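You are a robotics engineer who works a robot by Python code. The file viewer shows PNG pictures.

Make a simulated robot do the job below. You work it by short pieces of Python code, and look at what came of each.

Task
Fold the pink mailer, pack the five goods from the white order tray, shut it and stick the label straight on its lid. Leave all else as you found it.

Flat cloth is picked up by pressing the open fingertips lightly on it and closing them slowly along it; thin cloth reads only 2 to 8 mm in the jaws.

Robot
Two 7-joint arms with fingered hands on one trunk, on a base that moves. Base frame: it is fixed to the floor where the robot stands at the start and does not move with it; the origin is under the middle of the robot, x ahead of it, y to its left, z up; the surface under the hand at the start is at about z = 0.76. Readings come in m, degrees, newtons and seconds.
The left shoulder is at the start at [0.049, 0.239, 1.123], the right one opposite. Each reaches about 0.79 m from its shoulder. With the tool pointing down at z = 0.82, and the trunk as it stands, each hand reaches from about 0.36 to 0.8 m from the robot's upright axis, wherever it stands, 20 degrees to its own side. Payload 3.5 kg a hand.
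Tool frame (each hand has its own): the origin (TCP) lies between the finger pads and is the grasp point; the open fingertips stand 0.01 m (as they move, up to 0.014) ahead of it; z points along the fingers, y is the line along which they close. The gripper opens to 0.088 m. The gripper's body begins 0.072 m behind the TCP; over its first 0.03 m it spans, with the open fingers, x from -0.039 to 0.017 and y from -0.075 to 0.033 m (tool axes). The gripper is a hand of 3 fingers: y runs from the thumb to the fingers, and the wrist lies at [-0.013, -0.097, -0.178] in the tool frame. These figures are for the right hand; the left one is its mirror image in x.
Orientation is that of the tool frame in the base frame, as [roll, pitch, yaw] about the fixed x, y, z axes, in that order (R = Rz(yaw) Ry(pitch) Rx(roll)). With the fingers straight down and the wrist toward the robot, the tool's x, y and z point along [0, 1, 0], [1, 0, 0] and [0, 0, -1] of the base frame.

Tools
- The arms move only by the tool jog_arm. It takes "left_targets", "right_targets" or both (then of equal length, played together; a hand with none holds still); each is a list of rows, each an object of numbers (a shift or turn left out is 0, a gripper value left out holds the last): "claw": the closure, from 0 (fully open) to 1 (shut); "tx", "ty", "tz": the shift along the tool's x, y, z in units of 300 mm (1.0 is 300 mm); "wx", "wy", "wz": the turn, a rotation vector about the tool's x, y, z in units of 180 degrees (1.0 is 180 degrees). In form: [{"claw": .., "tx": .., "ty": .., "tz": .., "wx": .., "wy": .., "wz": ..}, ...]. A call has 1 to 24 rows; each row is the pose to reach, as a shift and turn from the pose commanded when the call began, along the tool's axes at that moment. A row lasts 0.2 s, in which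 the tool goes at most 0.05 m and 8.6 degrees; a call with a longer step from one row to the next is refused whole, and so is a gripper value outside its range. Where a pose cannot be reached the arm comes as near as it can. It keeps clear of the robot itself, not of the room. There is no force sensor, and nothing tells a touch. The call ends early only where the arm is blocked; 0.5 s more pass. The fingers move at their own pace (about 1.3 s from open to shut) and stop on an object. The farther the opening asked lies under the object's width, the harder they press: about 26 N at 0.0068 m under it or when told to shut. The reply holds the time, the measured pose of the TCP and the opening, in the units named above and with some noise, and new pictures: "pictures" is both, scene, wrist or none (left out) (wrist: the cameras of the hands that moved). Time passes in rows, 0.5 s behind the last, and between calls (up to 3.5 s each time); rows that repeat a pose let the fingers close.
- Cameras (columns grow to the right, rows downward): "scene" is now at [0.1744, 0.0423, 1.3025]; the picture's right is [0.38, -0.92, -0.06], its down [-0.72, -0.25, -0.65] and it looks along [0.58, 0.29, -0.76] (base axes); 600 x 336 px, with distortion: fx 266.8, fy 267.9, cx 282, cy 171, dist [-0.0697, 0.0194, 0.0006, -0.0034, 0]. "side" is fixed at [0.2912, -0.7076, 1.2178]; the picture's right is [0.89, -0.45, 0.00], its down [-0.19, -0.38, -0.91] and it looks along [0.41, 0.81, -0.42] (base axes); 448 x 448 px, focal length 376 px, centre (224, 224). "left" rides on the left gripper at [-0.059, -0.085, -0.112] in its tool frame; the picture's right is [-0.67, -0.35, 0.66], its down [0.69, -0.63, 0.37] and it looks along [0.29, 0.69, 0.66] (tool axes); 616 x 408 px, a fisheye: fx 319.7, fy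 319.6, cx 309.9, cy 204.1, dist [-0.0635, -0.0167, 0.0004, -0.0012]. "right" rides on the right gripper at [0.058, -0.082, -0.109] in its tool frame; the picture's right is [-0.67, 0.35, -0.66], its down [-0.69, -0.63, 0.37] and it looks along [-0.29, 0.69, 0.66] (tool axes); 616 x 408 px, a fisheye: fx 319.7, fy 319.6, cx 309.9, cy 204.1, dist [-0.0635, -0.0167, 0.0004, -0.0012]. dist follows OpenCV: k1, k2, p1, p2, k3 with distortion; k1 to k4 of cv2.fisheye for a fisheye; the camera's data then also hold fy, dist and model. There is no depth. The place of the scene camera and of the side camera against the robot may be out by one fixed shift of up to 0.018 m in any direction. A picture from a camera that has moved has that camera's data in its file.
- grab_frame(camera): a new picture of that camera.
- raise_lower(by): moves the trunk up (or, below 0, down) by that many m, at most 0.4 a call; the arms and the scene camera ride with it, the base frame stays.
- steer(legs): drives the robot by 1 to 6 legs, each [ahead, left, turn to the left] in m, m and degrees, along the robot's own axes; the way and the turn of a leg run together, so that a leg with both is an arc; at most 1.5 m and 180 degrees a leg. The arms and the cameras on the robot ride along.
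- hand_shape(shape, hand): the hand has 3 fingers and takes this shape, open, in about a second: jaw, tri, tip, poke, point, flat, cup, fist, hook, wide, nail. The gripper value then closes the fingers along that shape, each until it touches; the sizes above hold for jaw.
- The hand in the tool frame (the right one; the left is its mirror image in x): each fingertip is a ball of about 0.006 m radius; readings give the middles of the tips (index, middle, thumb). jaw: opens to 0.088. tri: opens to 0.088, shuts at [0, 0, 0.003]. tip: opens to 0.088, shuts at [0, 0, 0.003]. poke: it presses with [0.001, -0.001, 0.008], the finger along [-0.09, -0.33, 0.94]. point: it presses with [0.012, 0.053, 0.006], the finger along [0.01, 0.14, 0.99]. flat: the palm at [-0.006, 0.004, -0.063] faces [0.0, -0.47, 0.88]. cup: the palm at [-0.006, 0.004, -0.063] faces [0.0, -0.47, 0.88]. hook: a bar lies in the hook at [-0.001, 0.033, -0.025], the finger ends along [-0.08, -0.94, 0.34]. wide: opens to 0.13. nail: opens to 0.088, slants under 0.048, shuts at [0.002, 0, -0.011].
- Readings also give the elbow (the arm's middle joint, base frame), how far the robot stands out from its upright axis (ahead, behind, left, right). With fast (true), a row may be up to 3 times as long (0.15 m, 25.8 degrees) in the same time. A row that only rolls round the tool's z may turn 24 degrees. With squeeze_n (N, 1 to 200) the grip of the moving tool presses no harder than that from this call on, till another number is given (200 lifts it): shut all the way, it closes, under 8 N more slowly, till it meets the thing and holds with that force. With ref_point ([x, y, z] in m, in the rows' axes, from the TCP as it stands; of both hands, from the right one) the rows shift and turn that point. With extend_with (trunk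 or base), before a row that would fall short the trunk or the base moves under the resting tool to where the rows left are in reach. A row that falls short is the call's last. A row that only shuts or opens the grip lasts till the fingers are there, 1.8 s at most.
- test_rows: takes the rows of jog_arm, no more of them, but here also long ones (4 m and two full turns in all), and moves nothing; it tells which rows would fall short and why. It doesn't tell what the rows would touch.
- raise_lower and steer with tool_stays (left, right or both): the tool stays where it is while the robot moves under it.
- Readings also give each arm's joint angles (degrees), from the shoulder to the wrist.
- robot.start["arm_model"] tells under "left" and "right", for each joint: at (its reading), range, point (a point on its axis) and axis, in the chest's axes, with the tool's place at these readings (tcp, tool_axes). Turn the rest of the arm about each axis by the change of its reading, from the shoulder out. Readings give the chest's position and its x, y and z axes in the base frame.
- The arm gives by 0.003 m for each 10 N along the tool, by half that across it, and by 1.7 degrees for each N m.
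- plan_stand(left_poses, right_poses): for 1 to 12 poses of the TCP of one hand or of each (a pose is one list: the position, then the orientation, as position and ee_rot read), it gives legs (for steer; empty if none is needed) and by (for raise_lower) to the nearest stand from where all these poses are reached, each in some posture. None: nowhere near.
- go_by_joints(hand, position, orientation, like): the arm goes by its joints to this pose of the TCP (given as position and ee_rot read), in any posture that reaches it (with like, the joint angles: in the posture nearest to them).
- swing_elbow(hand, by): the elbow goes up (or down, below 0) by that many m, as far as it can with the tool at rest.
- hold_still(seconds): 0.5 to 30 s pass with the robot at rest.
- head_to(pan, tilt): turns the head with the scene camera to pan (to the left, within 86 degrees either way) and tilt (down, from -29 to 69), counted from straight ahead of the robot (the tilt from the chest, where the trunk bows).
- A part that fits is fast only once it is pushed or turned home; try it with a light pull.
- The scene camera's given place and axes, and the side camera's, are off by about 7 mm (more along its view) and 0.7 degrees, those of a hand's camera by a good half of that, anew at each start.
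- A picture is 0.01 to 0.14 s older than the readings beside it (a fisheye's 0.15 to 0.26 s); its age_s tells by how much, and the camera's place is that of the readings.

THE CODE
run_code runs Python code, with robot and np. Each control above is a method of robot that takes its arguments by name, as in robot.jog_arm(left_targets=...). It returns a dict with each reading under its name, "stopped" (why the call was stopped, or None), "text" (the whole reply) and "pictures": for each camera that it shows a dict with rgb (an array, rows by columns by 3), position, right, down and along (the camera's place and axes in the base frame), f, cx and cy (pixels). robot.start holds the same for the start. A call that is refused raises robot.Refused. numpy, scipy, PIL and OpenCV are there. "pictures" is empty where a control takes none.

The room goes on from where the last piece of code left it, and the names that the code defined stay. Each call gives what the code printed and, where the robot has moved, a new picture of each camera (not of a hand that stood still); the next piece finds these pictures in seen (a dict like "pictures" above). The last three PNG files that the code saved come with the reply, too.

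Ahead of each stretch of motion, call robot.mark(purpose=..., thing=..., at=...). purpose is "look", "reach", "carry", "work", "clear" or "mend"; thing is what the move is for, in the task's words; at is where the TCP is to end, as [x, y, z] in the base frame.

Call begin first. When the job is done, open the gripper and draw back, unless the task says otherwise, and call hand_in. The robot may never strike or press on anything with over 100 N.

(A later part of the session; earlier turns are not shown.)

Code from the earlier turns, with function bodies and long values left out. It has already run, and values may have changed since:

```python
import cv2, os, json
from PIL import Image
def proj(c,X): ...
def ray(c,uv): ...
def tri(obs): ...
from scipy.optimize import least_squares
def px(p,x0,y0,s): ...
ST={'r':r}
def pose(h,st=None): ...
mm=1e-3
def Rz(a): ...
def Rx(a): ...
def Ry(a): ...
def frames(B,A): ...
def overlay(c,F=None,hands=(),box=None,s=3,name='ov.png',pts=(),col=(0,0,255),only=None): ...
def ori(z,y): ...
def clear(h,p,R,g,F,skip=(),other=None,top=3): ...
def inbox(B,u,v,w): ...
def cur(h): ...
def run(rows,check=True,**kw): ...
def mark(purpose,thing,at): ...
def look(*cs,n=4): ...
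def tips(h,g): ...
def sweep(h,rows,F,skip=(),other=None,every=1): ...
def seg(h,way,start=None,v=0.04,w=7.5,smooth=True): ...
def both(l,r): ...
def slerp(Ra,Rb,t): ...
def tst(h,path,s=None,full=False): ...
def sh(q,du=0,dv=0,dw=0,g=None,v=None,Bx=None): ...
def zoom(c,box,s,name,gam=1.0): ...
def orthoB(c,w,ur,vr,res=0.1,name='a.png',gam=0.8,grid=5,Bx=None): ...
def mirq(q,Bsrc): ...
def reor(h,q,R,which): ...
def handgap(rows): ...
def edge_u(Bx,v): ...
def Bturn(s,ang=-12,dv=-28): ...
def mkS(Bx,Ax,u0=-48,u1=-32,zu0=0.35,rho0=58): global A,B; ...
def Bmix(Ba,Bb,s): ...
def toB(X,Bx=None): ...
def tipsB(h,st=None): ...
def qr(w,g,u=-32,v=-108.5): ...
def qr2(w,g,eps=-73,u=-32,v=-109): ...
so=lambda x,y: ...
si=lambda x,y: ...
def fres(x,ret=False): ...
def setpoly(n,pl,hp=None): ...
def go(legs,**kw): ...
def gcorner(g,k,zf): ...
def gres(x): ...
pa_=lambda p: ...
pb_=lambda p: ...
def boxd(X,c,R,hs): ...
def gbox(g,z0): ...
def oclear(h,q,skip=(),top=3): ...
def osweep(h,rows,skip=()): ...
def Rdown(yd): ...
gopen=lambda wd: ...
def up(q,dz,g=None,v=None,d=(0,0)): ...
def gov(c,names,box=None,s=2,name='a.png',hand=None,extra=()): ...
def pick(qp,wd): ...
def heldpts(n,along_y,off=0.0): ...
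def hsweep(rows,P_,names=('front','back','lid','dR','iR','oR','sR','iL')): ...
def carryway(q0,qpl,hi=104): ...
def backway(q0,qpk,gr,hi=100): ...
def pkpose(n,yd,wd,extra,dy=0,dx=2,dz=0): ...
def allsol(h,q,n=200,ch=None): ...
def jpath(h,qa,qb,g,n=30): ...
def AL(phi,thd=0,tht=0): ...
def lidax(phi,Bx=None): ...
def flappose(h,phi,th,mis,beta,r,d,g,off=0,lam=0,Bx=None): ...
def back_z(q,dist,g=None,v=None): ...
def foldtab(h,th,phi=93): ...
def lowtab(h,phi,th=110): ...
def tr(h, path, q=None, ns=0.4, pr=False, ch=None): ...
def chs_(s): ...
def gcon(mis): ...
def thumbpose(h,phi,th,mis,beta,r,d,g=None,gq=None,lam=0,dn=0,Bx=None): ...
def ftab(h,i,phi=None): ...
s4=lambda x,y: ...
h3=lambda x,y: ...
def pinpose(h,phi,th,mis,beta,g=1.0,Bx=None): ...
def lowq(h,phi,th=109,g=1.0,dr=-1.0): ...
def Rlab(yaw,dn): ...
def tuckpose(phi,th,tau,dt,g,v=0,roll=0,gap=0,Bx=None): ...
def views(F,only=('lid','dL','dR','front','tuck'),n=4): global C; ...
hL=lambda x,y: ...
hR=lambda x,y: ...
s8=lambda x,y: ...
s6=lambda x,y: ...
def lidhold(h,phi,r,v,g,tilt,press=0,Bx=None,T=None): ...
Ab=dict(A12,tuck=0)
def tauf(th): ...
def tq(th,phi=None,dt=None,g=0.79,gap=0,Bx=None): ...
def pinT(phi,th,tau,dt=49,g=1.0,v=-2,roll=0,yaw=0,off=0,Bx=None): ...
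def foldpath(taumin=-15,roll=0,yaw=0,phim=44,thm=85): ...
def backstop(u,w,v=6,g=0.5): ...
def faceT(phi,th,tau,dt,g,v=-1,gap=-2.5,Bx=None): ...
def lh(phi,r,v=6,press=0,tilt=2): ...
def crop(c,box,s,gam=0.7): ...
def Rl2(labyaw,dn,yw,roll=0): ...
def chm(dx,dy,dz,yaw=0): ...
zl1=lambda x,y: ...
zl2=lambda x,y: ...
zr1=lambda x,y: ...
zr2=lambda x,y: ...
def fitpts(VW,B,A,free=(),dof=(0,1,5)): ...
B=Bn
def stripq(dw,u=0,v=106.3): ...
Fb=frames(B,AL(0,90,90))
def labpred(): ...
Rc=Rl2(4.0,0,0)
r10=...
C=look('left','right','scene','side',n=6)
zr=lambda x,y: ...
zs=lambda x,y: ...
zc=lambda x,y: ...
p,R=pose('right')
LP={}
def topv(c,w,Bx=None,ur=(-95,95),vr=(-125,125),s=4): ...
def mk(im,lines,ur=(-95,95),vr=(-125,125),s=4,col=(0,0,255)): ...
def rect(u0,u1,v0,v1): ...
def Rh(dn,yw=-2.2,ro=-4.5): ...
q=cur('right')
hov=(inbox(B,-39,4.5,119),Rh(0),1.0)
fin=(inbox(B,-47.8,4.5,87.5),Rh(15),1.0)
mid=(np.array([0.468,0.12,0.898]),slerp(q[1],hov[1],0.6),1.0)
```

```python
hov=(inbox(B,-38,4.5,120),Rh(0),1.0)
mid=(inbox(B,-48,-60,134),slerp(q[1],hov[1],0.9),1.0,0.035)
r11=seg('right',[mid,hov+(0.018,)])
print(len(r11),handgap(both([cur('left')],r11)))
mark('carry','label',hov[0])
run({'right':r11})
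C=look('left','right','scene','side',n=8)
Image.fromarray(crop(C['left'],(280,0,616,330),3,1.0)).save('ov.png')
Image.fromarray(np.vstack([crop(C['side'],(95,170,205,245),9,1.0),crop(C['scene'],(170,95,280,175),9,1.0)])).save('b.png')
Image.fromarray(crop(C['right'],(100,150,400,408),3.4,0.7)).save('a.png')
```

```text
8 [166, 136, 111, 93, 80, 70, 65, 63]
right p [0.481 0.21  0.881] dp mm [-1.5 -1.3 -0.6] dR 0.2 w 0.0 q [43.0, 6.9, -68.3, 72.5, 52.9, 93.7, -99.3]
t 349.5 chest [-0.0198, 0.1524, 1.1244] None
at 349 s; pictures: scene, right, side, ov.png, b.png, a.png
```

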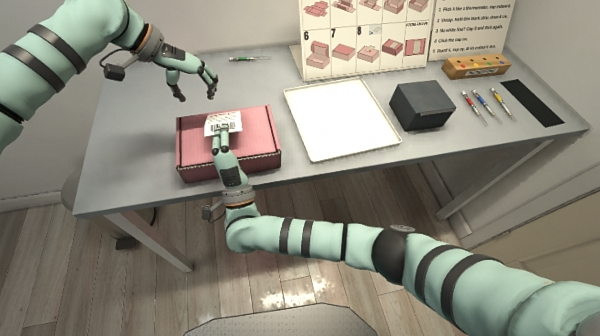

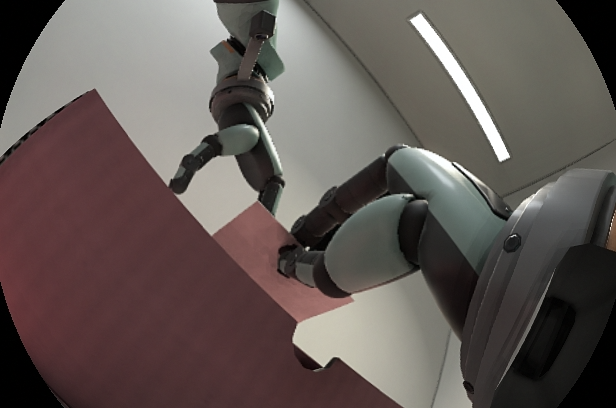

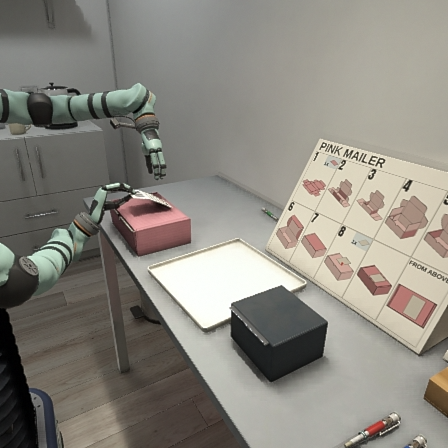

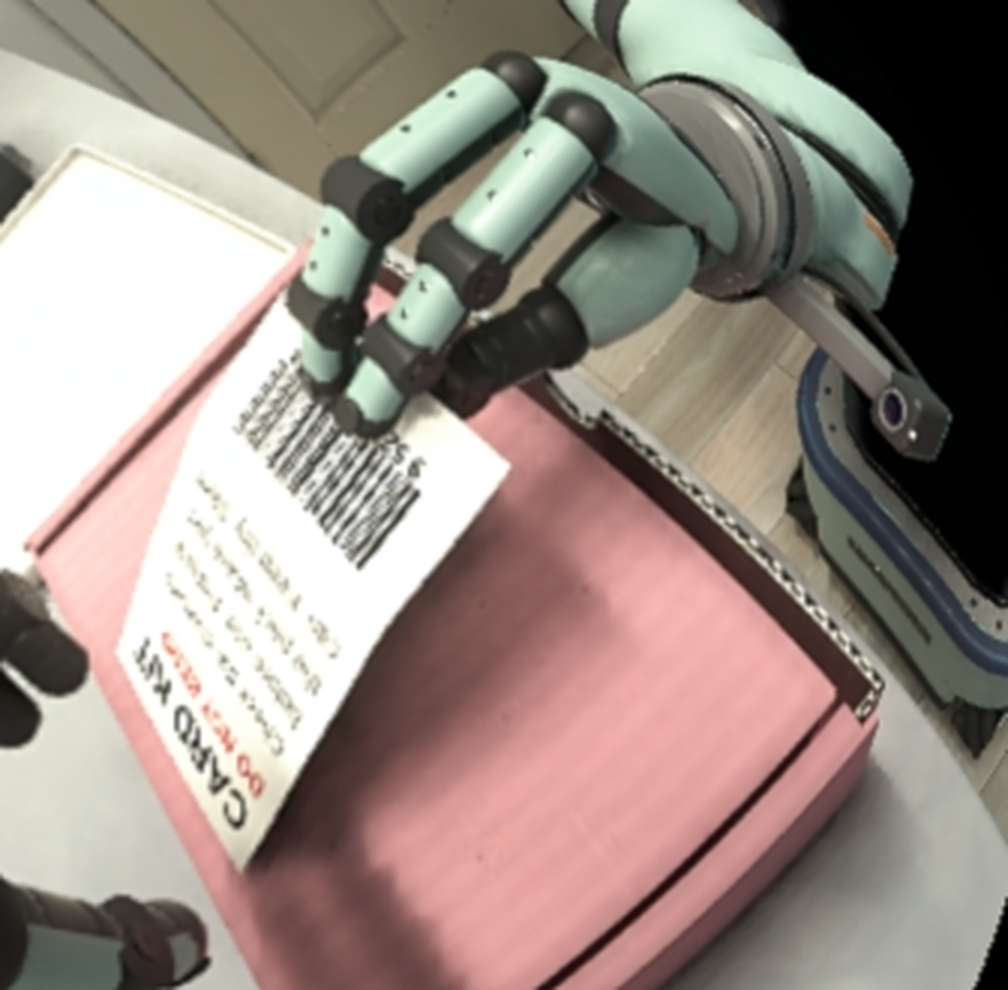

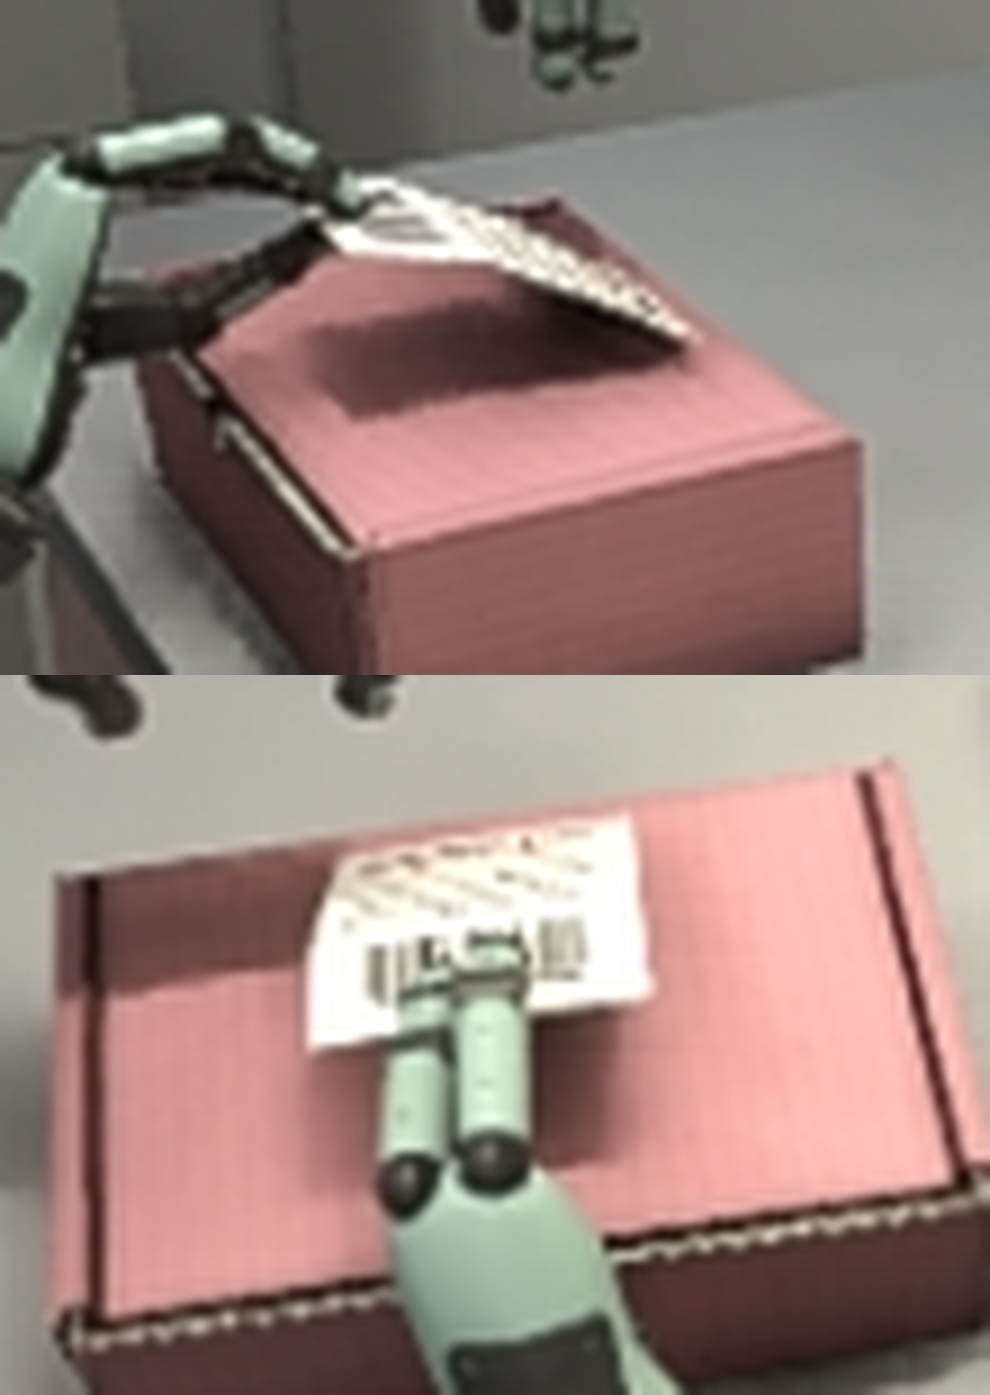

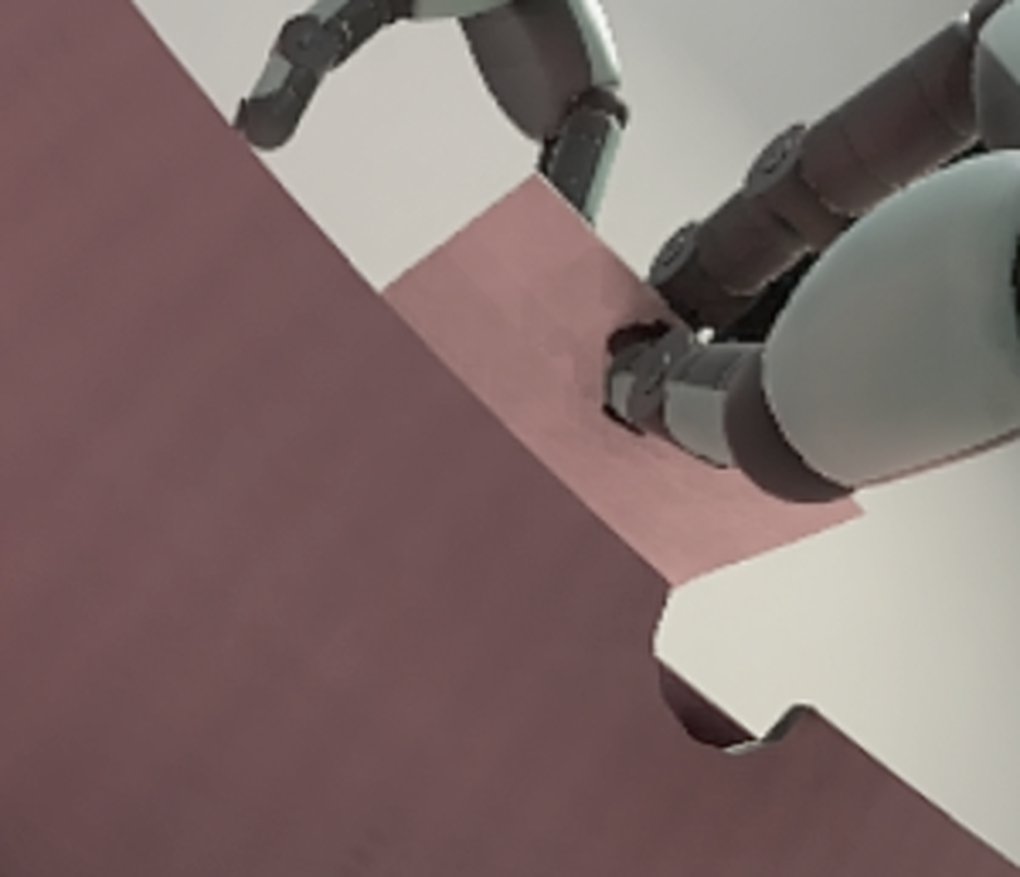

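```python
zl=lambda x,y:px((x,y),280,0,3); zs=lambda x,y:px((x,y),95,170,9); zc=lambda x,y:px((x,y-675),170,95,9); zr=lambda x,y:px((x,y),100,150,3.4)
OBS={'fL':[(C['left'],zl(242,870)),(C['scene'],zc(340,857))],'fR':[(C['left'],zl(118,651)),(C['scene'],zc(630,813)),(C['side'],zs(692,338))],
'nL':[(C['left'],zl(510,466)),(C['scene'],zc(310,1050)),(C['right'],zr(535,174))],'nR':[(C['scene'],zc(655,997)),(C['side'],zs(333,247)),(C['right'],zr(863,511))]}
for n,o in OBS.items():
    X,e=tri(o); LP[n]=toB(X)[0]; print(n,LP[n].round(1),e)
print('TCP',toB(pose('right')[0]).round(1), tipsB('right').round(1))
# chain model fit
def labpts(x):
    R0=B[1]@Rz(x[3])@Rx(x[4]); P0=inbox(B,*x[:3]); pts=[P0]
    for a in x[5:8]: pts.append(pts[-1]+R0@Ry(a)@np.array([0.0385,0,0]))
    return pts,R0[:,1]
def labcor(x):
    pts,e=labpts(x); return {'nL':pts[0]+0.0391*e,'nR':pts[0]-0.0391*e,'fL':pts[3]+0.0391*e,'fR':pts[3]-0.0391*e,'1L':pts[1]+0.0391*e,'1R':pts[1]-0.0391*e,'2L':pts[2]+0.0391*e,'2R':pts[2]-0.0391*e}
def labfit(OBS,x0):
    def f(x):
        K=labcor(x); return np.concatenate([proj(c,K[n])[0]-uv for n,o in OBS.items() for c,uv in o]+[[0.02*(x[7]-x[6]-3)]])
    s=least_squares(f,x0,loss='soft_l1'); print('near u,v,w, yaw, roll, slopes',s.x.round(1),'res',np.abs(s.fun).max().round(1)); print({k:toB(v)[0].round(1) for k,v in labcor(s.x).items()}); return s.x
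OBS['1R']=[(C['side'],zs(492,263))]
xL=labfit(OBS,np.array([-47,0,122,0,0,15,30,33.]))
```

```text
fL [55.7 36.9 77.3] [array([0.8, 0.1]), array([ 0.1, -0.2])]
fR [ 54.1 -38.6  77.6] [array([ 2.2, -0.5]), array([0.1, 0.3]), array([ 0.7, -0.7])]
nL [-45.2  39.2 121.3] [array([2.2, 1.6]), array([ 0.5, -0.5]), array([ 1. , -0.6])]
nR [-48.9 -36.  122.8] [array([-0.2,  0.5]), array([0.7, 0.2]), array([ 1.8, -1.9])]
TCP [[-39.6   3.3 119.4]] [[-35.9   9.5 123.3]
 [-36.9  -6.6 124. ]
 [-38.2   3.6 116.4]]
near u,v,w, yaw, roll, slopes [-44.8   0.2 123.   -0.9  -1.1  17.2  11.4  46. ] res 2.5
{'nL': array([-44.1,  39.3, 122.2]), 'nR': array([-45.4, -38.9, 123.7]), 'fL': array([57.1, 36.7, 75.5]), 'fR': array([ 55.8, -41.5,  77.1]), '1L': array([ -7.4,  38.5, 110.8]), '1R': array([ -8.6, -39.7, 112.3]), '2L': array([ 30.4,  37.7, 103.2]), '2R': array([ 29.1, -40.5, 104.7])}
at 349 s; pictures: none, as the robot has not moved
```

```python
def onv(c,uv,v):
    d=ray(c,uv)[0]; n=B[1][:,1]; t=((inbox(B,0,v,0)-c['position'])@n)/(d@n); return toB(c['position']+t*d)[0]
tc=toB(pose('right')[0])[0]
prof=[onv(C['side'],zs(*a),3) for a in ((325,250),(270,290),(222,322),(200,338),(150,350),(90,362),(60,450))]
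for a in prof:
    rel=(a-tc); r15=Ry(15)@rel; print(a.round(1),'rel',rel.round(1),'at dn15',(r15+[-47.4,0,88]).round(1),'dn20',(Ry(20)@rel+[-47.4,0,88]).round(1))
print('kink',onv(C['side'],zs(492,263),-39).round(1),'nR',onv(C['side'],zs(333,247),-39).round(1),'fR',onv(C['side'],zs(692,338),-40).round(1))
```

```text
[-41.7   3.  108. ] rel [ -2.1  -0.3 -11.4] at dn15 [-52.4  -0.3  77.5] dn20 [-53.3  -0.3  78. ]
[-58.7   3.   99.1] rel [-19.1  -0.3 -20.3] at dn15 [-71.1  -0.3  73.3] dn20 [-72.3  -0.3  75.5]
[-73.3   3.   92.3] rel [-33.7  -0.3 -27.1] at dn15 [-87.   -0.3  70.5] dn20 [-88.4  -0.3  74. ]
[-80.    3.   88.8] rel [-40.4  -0.3 -30.6] at dn15 [-94.4  -0.3  68.9] dn20 [-95.9  -0.3  73. ]
[-94.3   3.   88.1] rel [-54.7  -0.3 -31.3] at dn15 [-108.4   -0.3   71.9] dn20 [-109.5   -0.3   77.3]
[-111.1    3.    88. ] rel [-71.5  -0.3 -31.4] at dn15 [-124.6   -0.3   76.2] dn20 [-125.3   -0.3   83. ]
[-122.6    3.    63.7] rel [-83.   -0.3 -55.7] at dn15 [-142.    -0.3   55.6] dn20 [-144.5   -0.3   64. ]
kink [ -7.  -39.  111.4] nR [-51.6 -39.  124.8] fR [ 51.4 -40.   76.7]
at 349 s; pictures: none, as the robot has not moved
```

```python
def Rh2(dn): return Rh(dn,-1.1,-3.9)
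ofs=np.array([0.8,0.8,0.3])
WP=[((-38.3,3.8,113),0),((-41.8,3.8,106),4),((-44.6,3.8,99),9),((-45.9,3.8,93),14)]
r12=seg('right',[(inbox(B,*(np.array(a)+ofs)),Rh2(d),1.0) for a,d in WP],v=0.005,w=5)
Ab['back']=92.5
def tack(u,dw,v=0,g=0.5):
    T_=tips('left',g); R=Rz(5)@B[1]@ori((0,0,-1),(0,-1,0)); return (inbox(B,u,v,70.3+6+dw)-R@(T_[0]+T_[2])/2,R,g)
l12=seg('left',[tack(35,22)],v=0.009)
print(len(r12),len(l12),handgap(both(l12,r12)))
mark('carry','label',r12[-1][0])
run(both(l12,r12))
C=look('left','right','scene','side',n=8)
Image.fromarray(crop(C['left'],(240,40,616,408),2.8,1.0)).save('ov.png')
Image.fromarray(np.vstack([crop(C['side'],(95,170,205,245),9,1.0),crop(C['scene'],(170,95,280,175),9,1.0)])).save('b.png')
Image.fromarray(np.vstack([mk(topv(C[k],70),rect(-70,70,-100.2,100.2)+rect(-57.75,57.75,-39.1,39.1)) for k in('left','scene')])).save('z.png')
print(tipsB('right').round(1),tipsB('left').round(1))
```

```text
8 8 [62, 61, 63, 63, 64, 64, 66, 64]
left p [0.559 0.213 0.861] dp mm [ 0.9  1.5 -1. ] dR 0.4 w 0.0438 q [74.0, 34.2, -51.7, 64.3, 115.3, -77.5, -24.8]
right p [0.475 0.21  0.854] dp mm [-0.9 -0.2 -0.3] dR 0.1 w 0.0 q [39.9, 9.5, -67.7, 82.6, 69.3, 85.5, -105.0]
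t 351.6 chest [-0.0185, 0.1521, 1.1222] None
[[-41.5  10.7  95.4]
 [-42.   -5.3  96.7]
 [-45.    5.3  88.5]] [[ 36.  -27.3  96.6]
 [ 49.5 -26.1  95.9]
 [ 37.1  28.1  96.6]]
at 352 s; pictures: scene, right, left, side, ov.png, b.png, z.png
```

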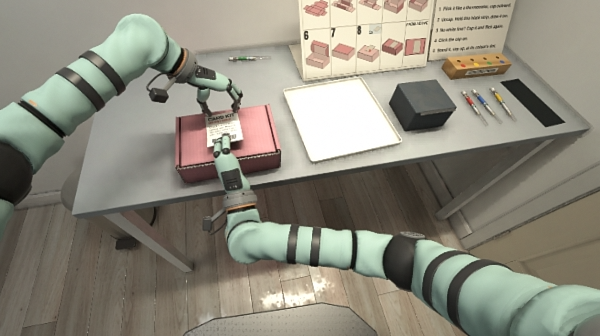

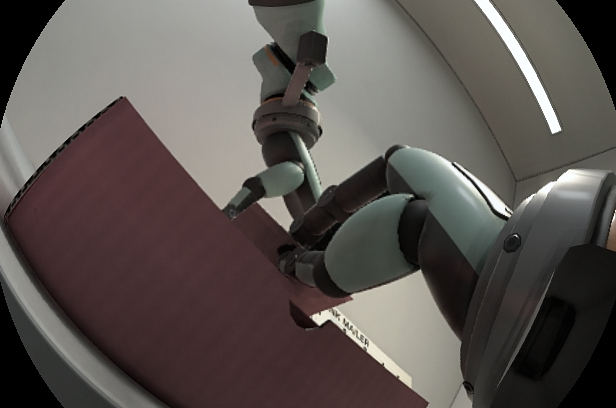

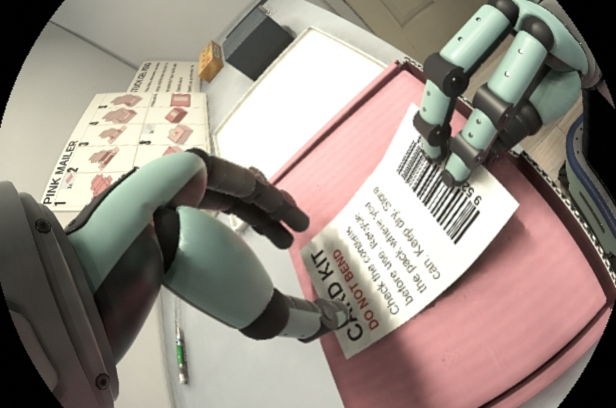

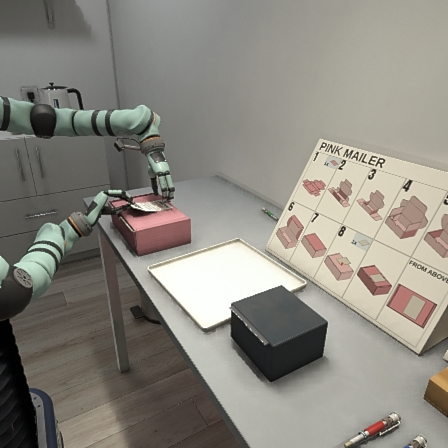

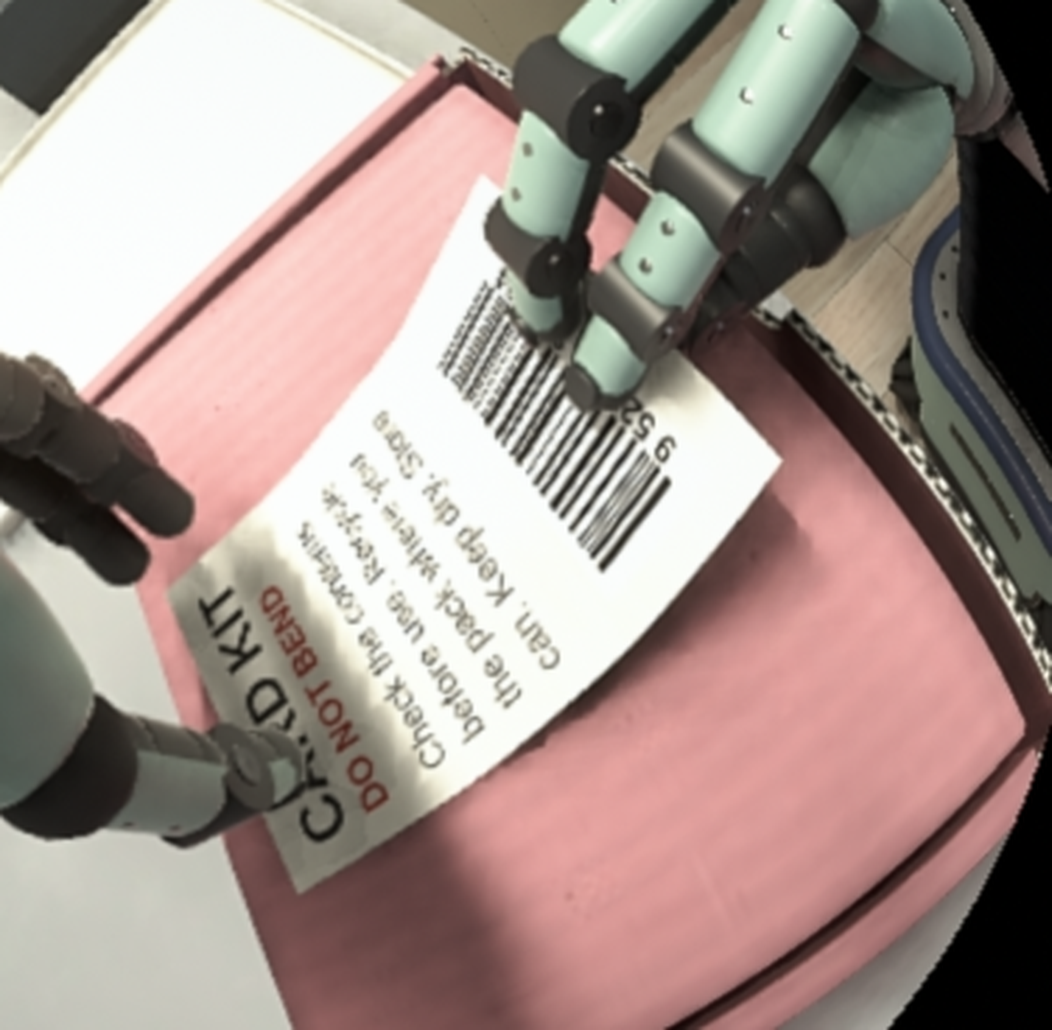

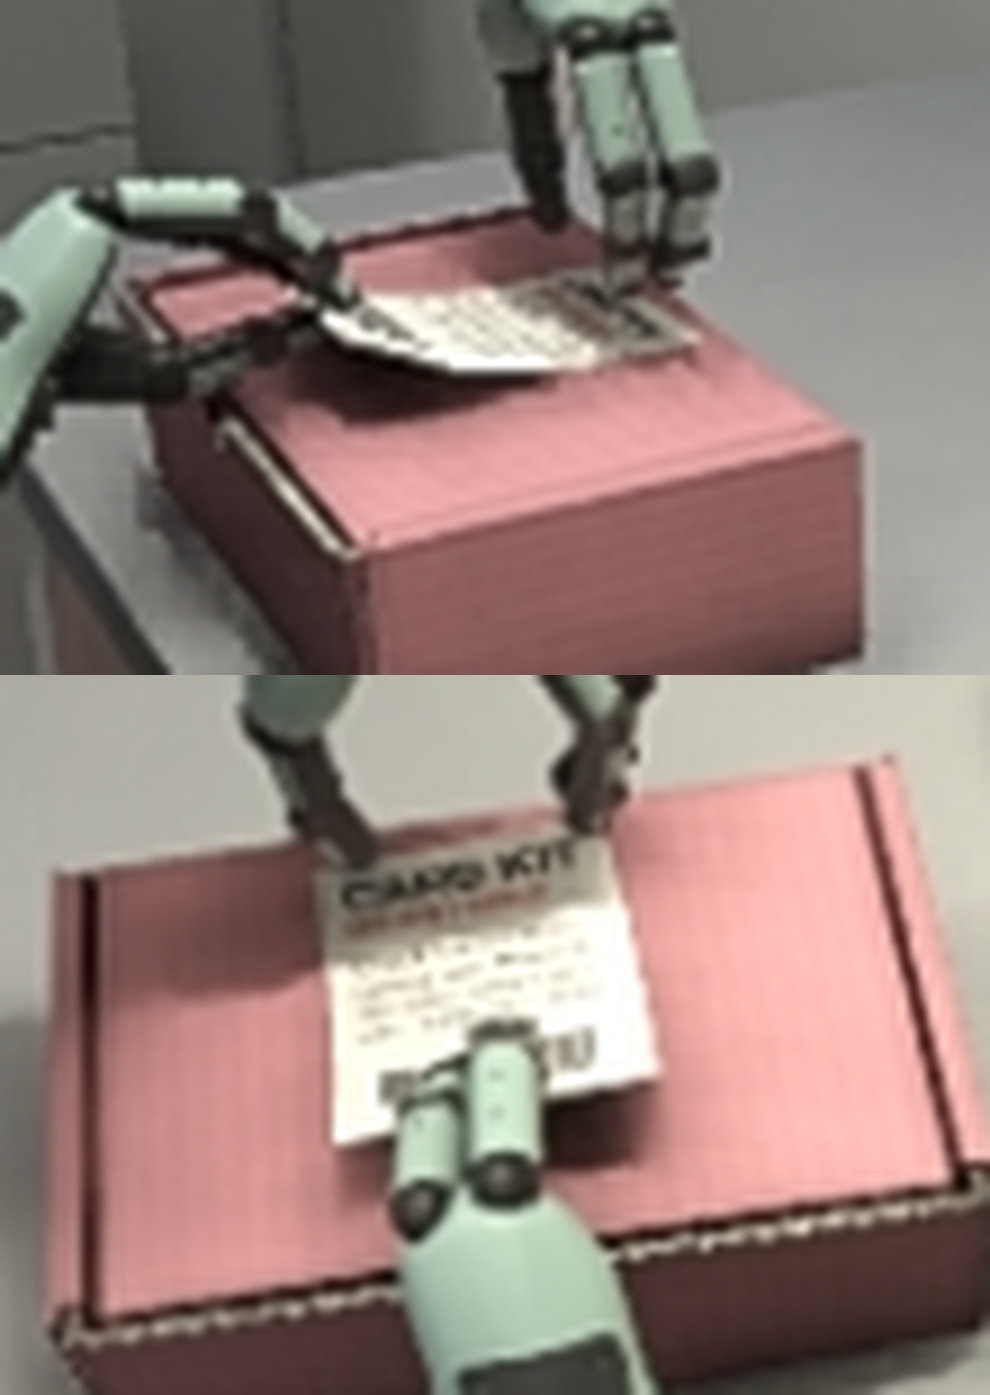

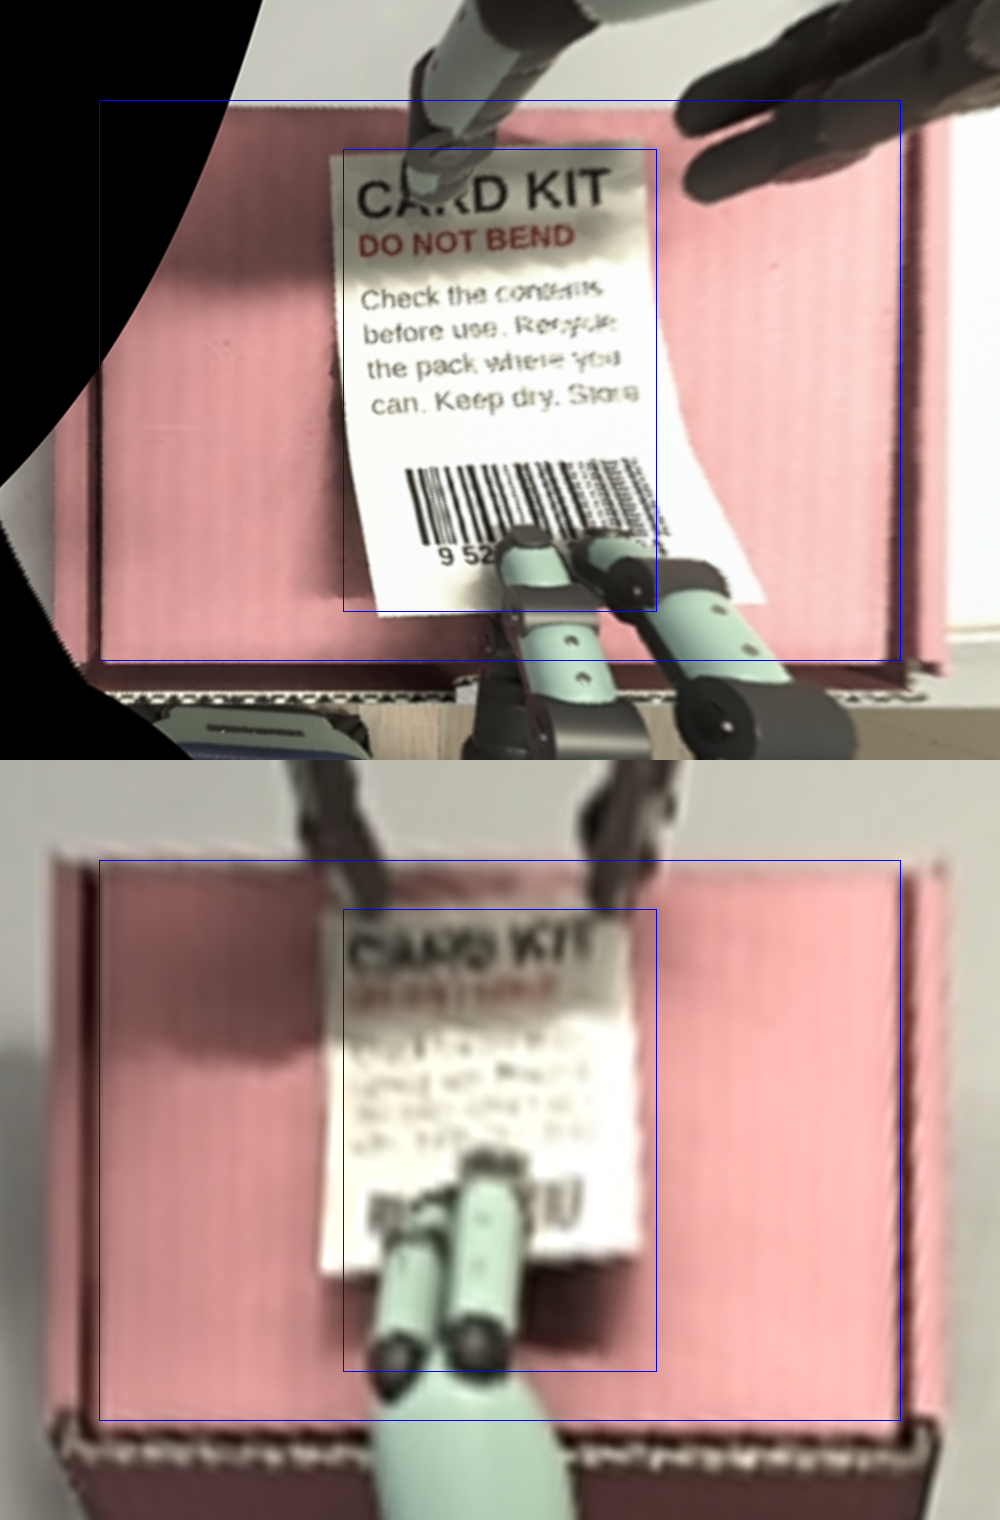

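```python
zl=lambda x,y:px((x,y),240,40,2.8)
def onw(c,uv,w):
    d=ray(c,uv)[0]; t=(B[0][2]+w*mm-c['position'][2])/d[2]; return toB(c['position']+t*d)[0]
a=onw(C['left'],zl(299,893),70.5); b=onw(C['left'],zl(167,588),70.5); print('far',a.round(1),b.round(1),'yaw',np.degrees(np.arctan2(b[0]-a[0],a[1]-b[1])).round(2))
c1=onw(C['left'],zl(1026,722),70); c2=onw(C['left'],zl(460,85),70); print('lid front',c1.round(1),c2.round(1),'yaw',np.degrees(np.arctan2(c2[0]-c1[0],c1[1]-c2[1])).round(2))
for n,o in {'nL':[(C['left'],zl(783,460)),(C['scene'],zc(334,1143))],'nR':[(C['left'],zl(483,175)),(C['scene'],zc(663,1078)),(C['side'],zs(325,333))]}.items():
    X,e=tri(o); print(n,toB(X)[0].round(1),e)
```

```text
far [55.6 42.5 70.5] [ 59.1 -35.6  70.5] yaw 2.55
lid front [-70.9  98.1  70. ] [-70.2 -95.6  70. ] yaw 0.21
nL [-54.3  40.1  97.2] [array([0.4, 0.2]), array([ 0.1, -0.1])]
nR [-52.9 -35.5  99.1] [array([ 3.2, -1.9]), array([-0. ,  0.2]), array([ 0.9, -0.2])]
at 352 s; pictures: none, as the robot has not moved
```

```python
q=cur('right'); Rn=B[1]@Rz(-1.5)@Rx(1.0)@B[1].T@q[1]
qn=(q[0]+B[1]@np.array([0,-1.2,-0.3])*mm,Rn,1.0)
mark('carry','label',qn[0])
run({'right':[(0.5*(q[0]+qn[0]),slerp(q[1],Rn,0.5),1.0),qn]})
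C=look('left','right','scene','side',n=8)
Image.fromarray(np.vstack([mk(topv(C[k],70.3),rect(-70,70,-100.2,100.2)+rect(-57.75,57.75,-39.1,39.1)) for k in('left','scene')])).save('z.png')
```

```text
right p [0.476 0.209 0.853] dp mm [ 0.1 -0.3 -1.1] dR 0.3 w 0.0 q [39.3, 8.1, -67.0, 81.4, 67.8, 87.3, -105.3]
t 352.5 chest [-0.0185, 0.1522, 1.1222] None
at 352 s; pictures: scene, right, side, z.png
```

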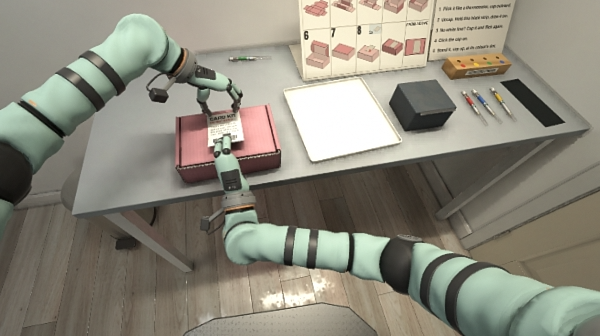

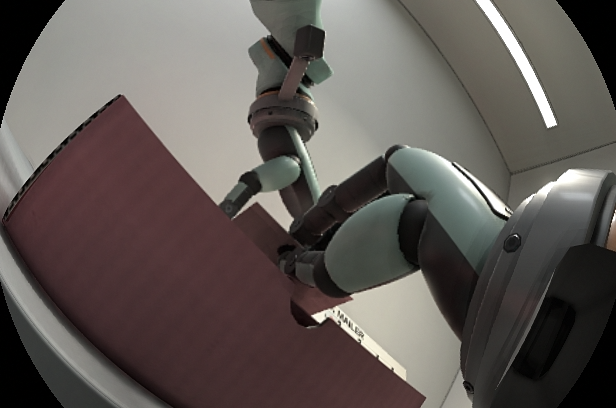

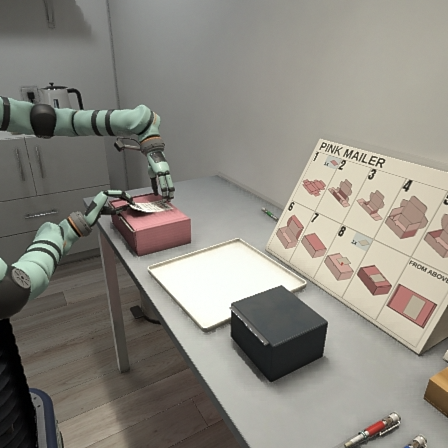

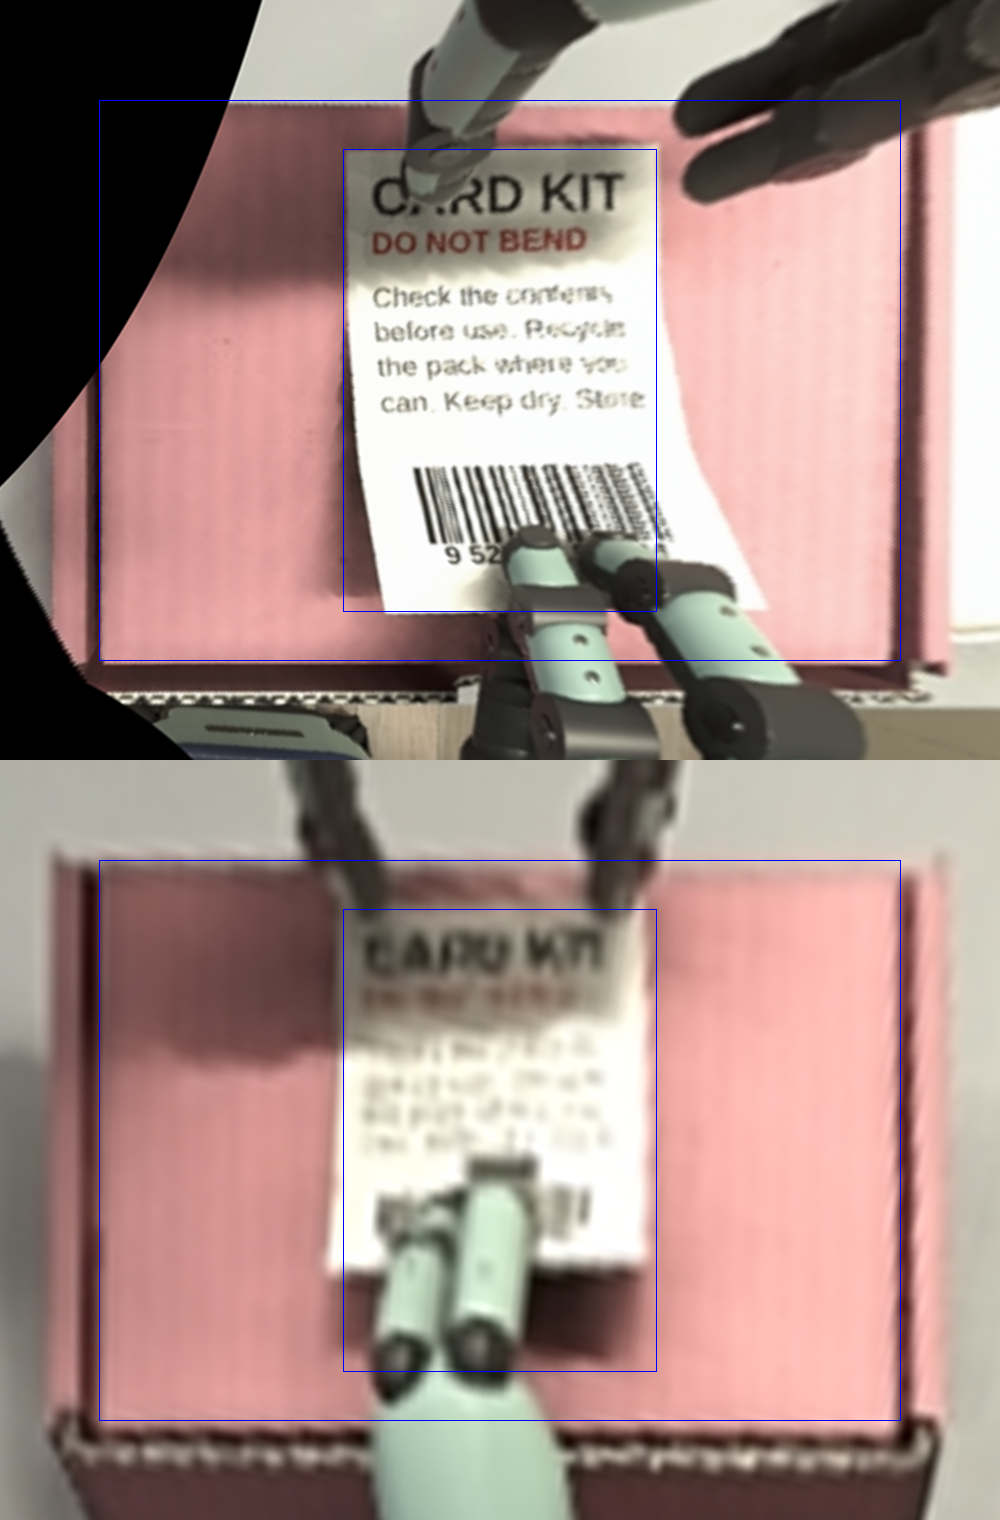

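```python
l13=seg('left',[tack(35,4)+(0.009,),tack(35,-3.2)+(0.004,)])
mark('work','label',l13[-1][0])
run({'left':l13+[l13[-1]]})
print(tipsB('left').round(1))
C=look('left','right','scene','side',n=8)
Image.fromarray(np.vstack([mk(topv(C[k],70.3),rect(-70,70,-100.2,100.2)+rect(-57.75,57.75,-39.1,39.1)) for k in('left','scene')])).save('z.png')
```

```text
left p [0.56  0.211 0.842] dp mm [ 1.8 -0.6  4.9] dR 0.6 w 0.0441 q [73.0, 32.9, -53.0, 61.7, 114.9, -74.9, -28.3]
t 353.5 chest [-0.0205, 0.1517, 1.1235] None
[[ 36.7 -29.4  77.4]
 [ 50.1 -27.3  77.4]
 [ 36.8  27.9  77.6]]
at 354 s; pictures: scene, left, side, z.png
```

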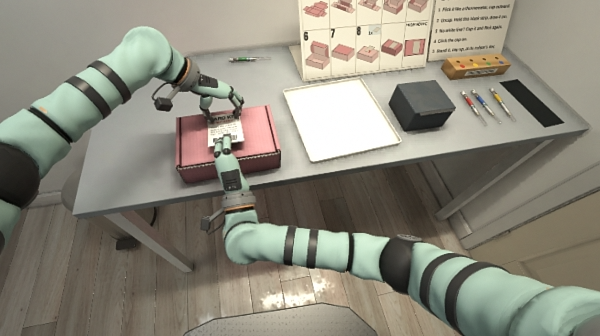

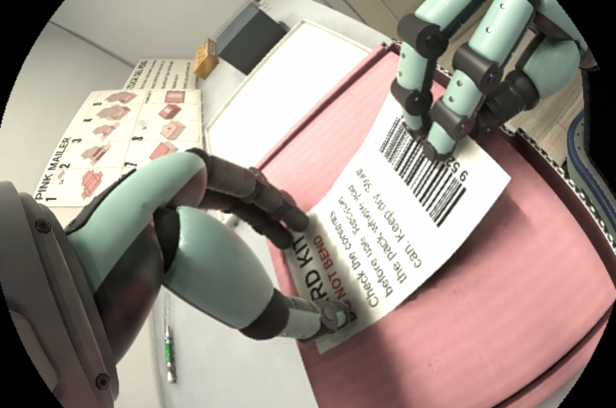

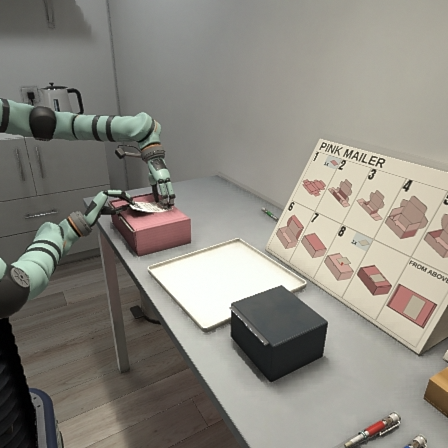

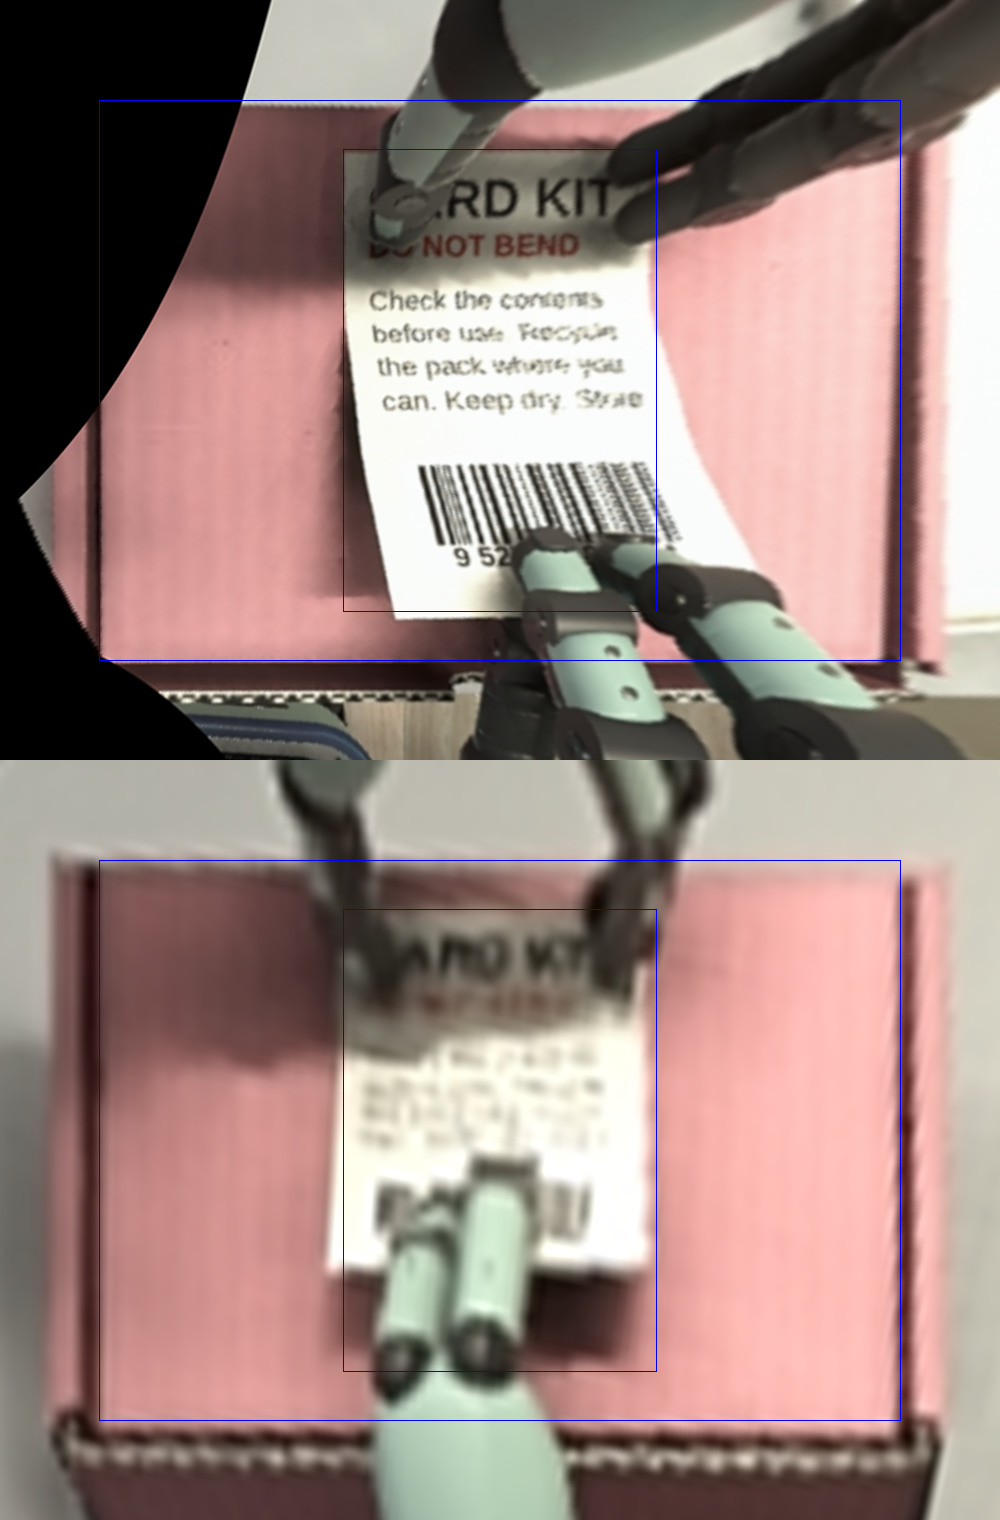

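```python
q=cur('right')
a1=sh(q,-0.5,0,3.5); a1=(a1[0],a1[1],0.9); a2=sh(q,-2,0,7); a2=(a2[0],a2[1],0.78)
b1=sh(q,-28,0,10); b1=(b1[0],b1[1],0.76,0.009); b2=(inbox(B,-100,-45,120),Rh(14,0,0),0.6,0.022); b3=(np.array([0.42,0.04,0.90]),Rh(18,0,0),0.4,0.035)
r14=[a1,a2,a2]+seg('right',[b1,b2,b3],start=a2)
Fb=frames(B,AL(0,90,90)); print(len(r14),[clear('right',*x,Fb,top=1)[0] for x in r14])
mark('clear','label',r14[-1][0])
run({'right':r14})
C=look('left','right','scene','side',n=8)
Image.fromarray(np.vstack([mk(topv(C[k],70.3),rect(-70,70,-100.2,100.2)+rect(-57.75,57.75,-39.1,39.1)) for k in('left','scene')])).save('z.png')
Image.fromarray(crop(C['side'],(95,170,205,260),9,1.0)).save('b.png')
```

```text
12 [(9.3, 'lid', 'thb'), (7.9, 'lid', 'thb'), (7.9, 'lid', 'thb'), (8.1, 'lid', 'thb'), (8.9, 'lid', 'thb'), (11.3, 'front', 'thb'), (16.3, 'front', 'thb'), (27.4, 'front', 'thb'), (34.8, 'front', 'thb'), (41.0, 'front', 'thb'), (48.5, 'front', 'thb'), (73.0, 'oR', 'thb')]
right p [0.419 0.04  0.9  ] dp mm [-0.6  0.1 -0.1] dR 0.1 w 0.0532 q [27.5, 41.9, -63.7, 122.0, 77.7, 85.5, -107.9]
t 357.3 chest [-0.022, 0.1506, 1.1215] None
at 357 s; pictures: scene, right, side, z.png, b.png
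```

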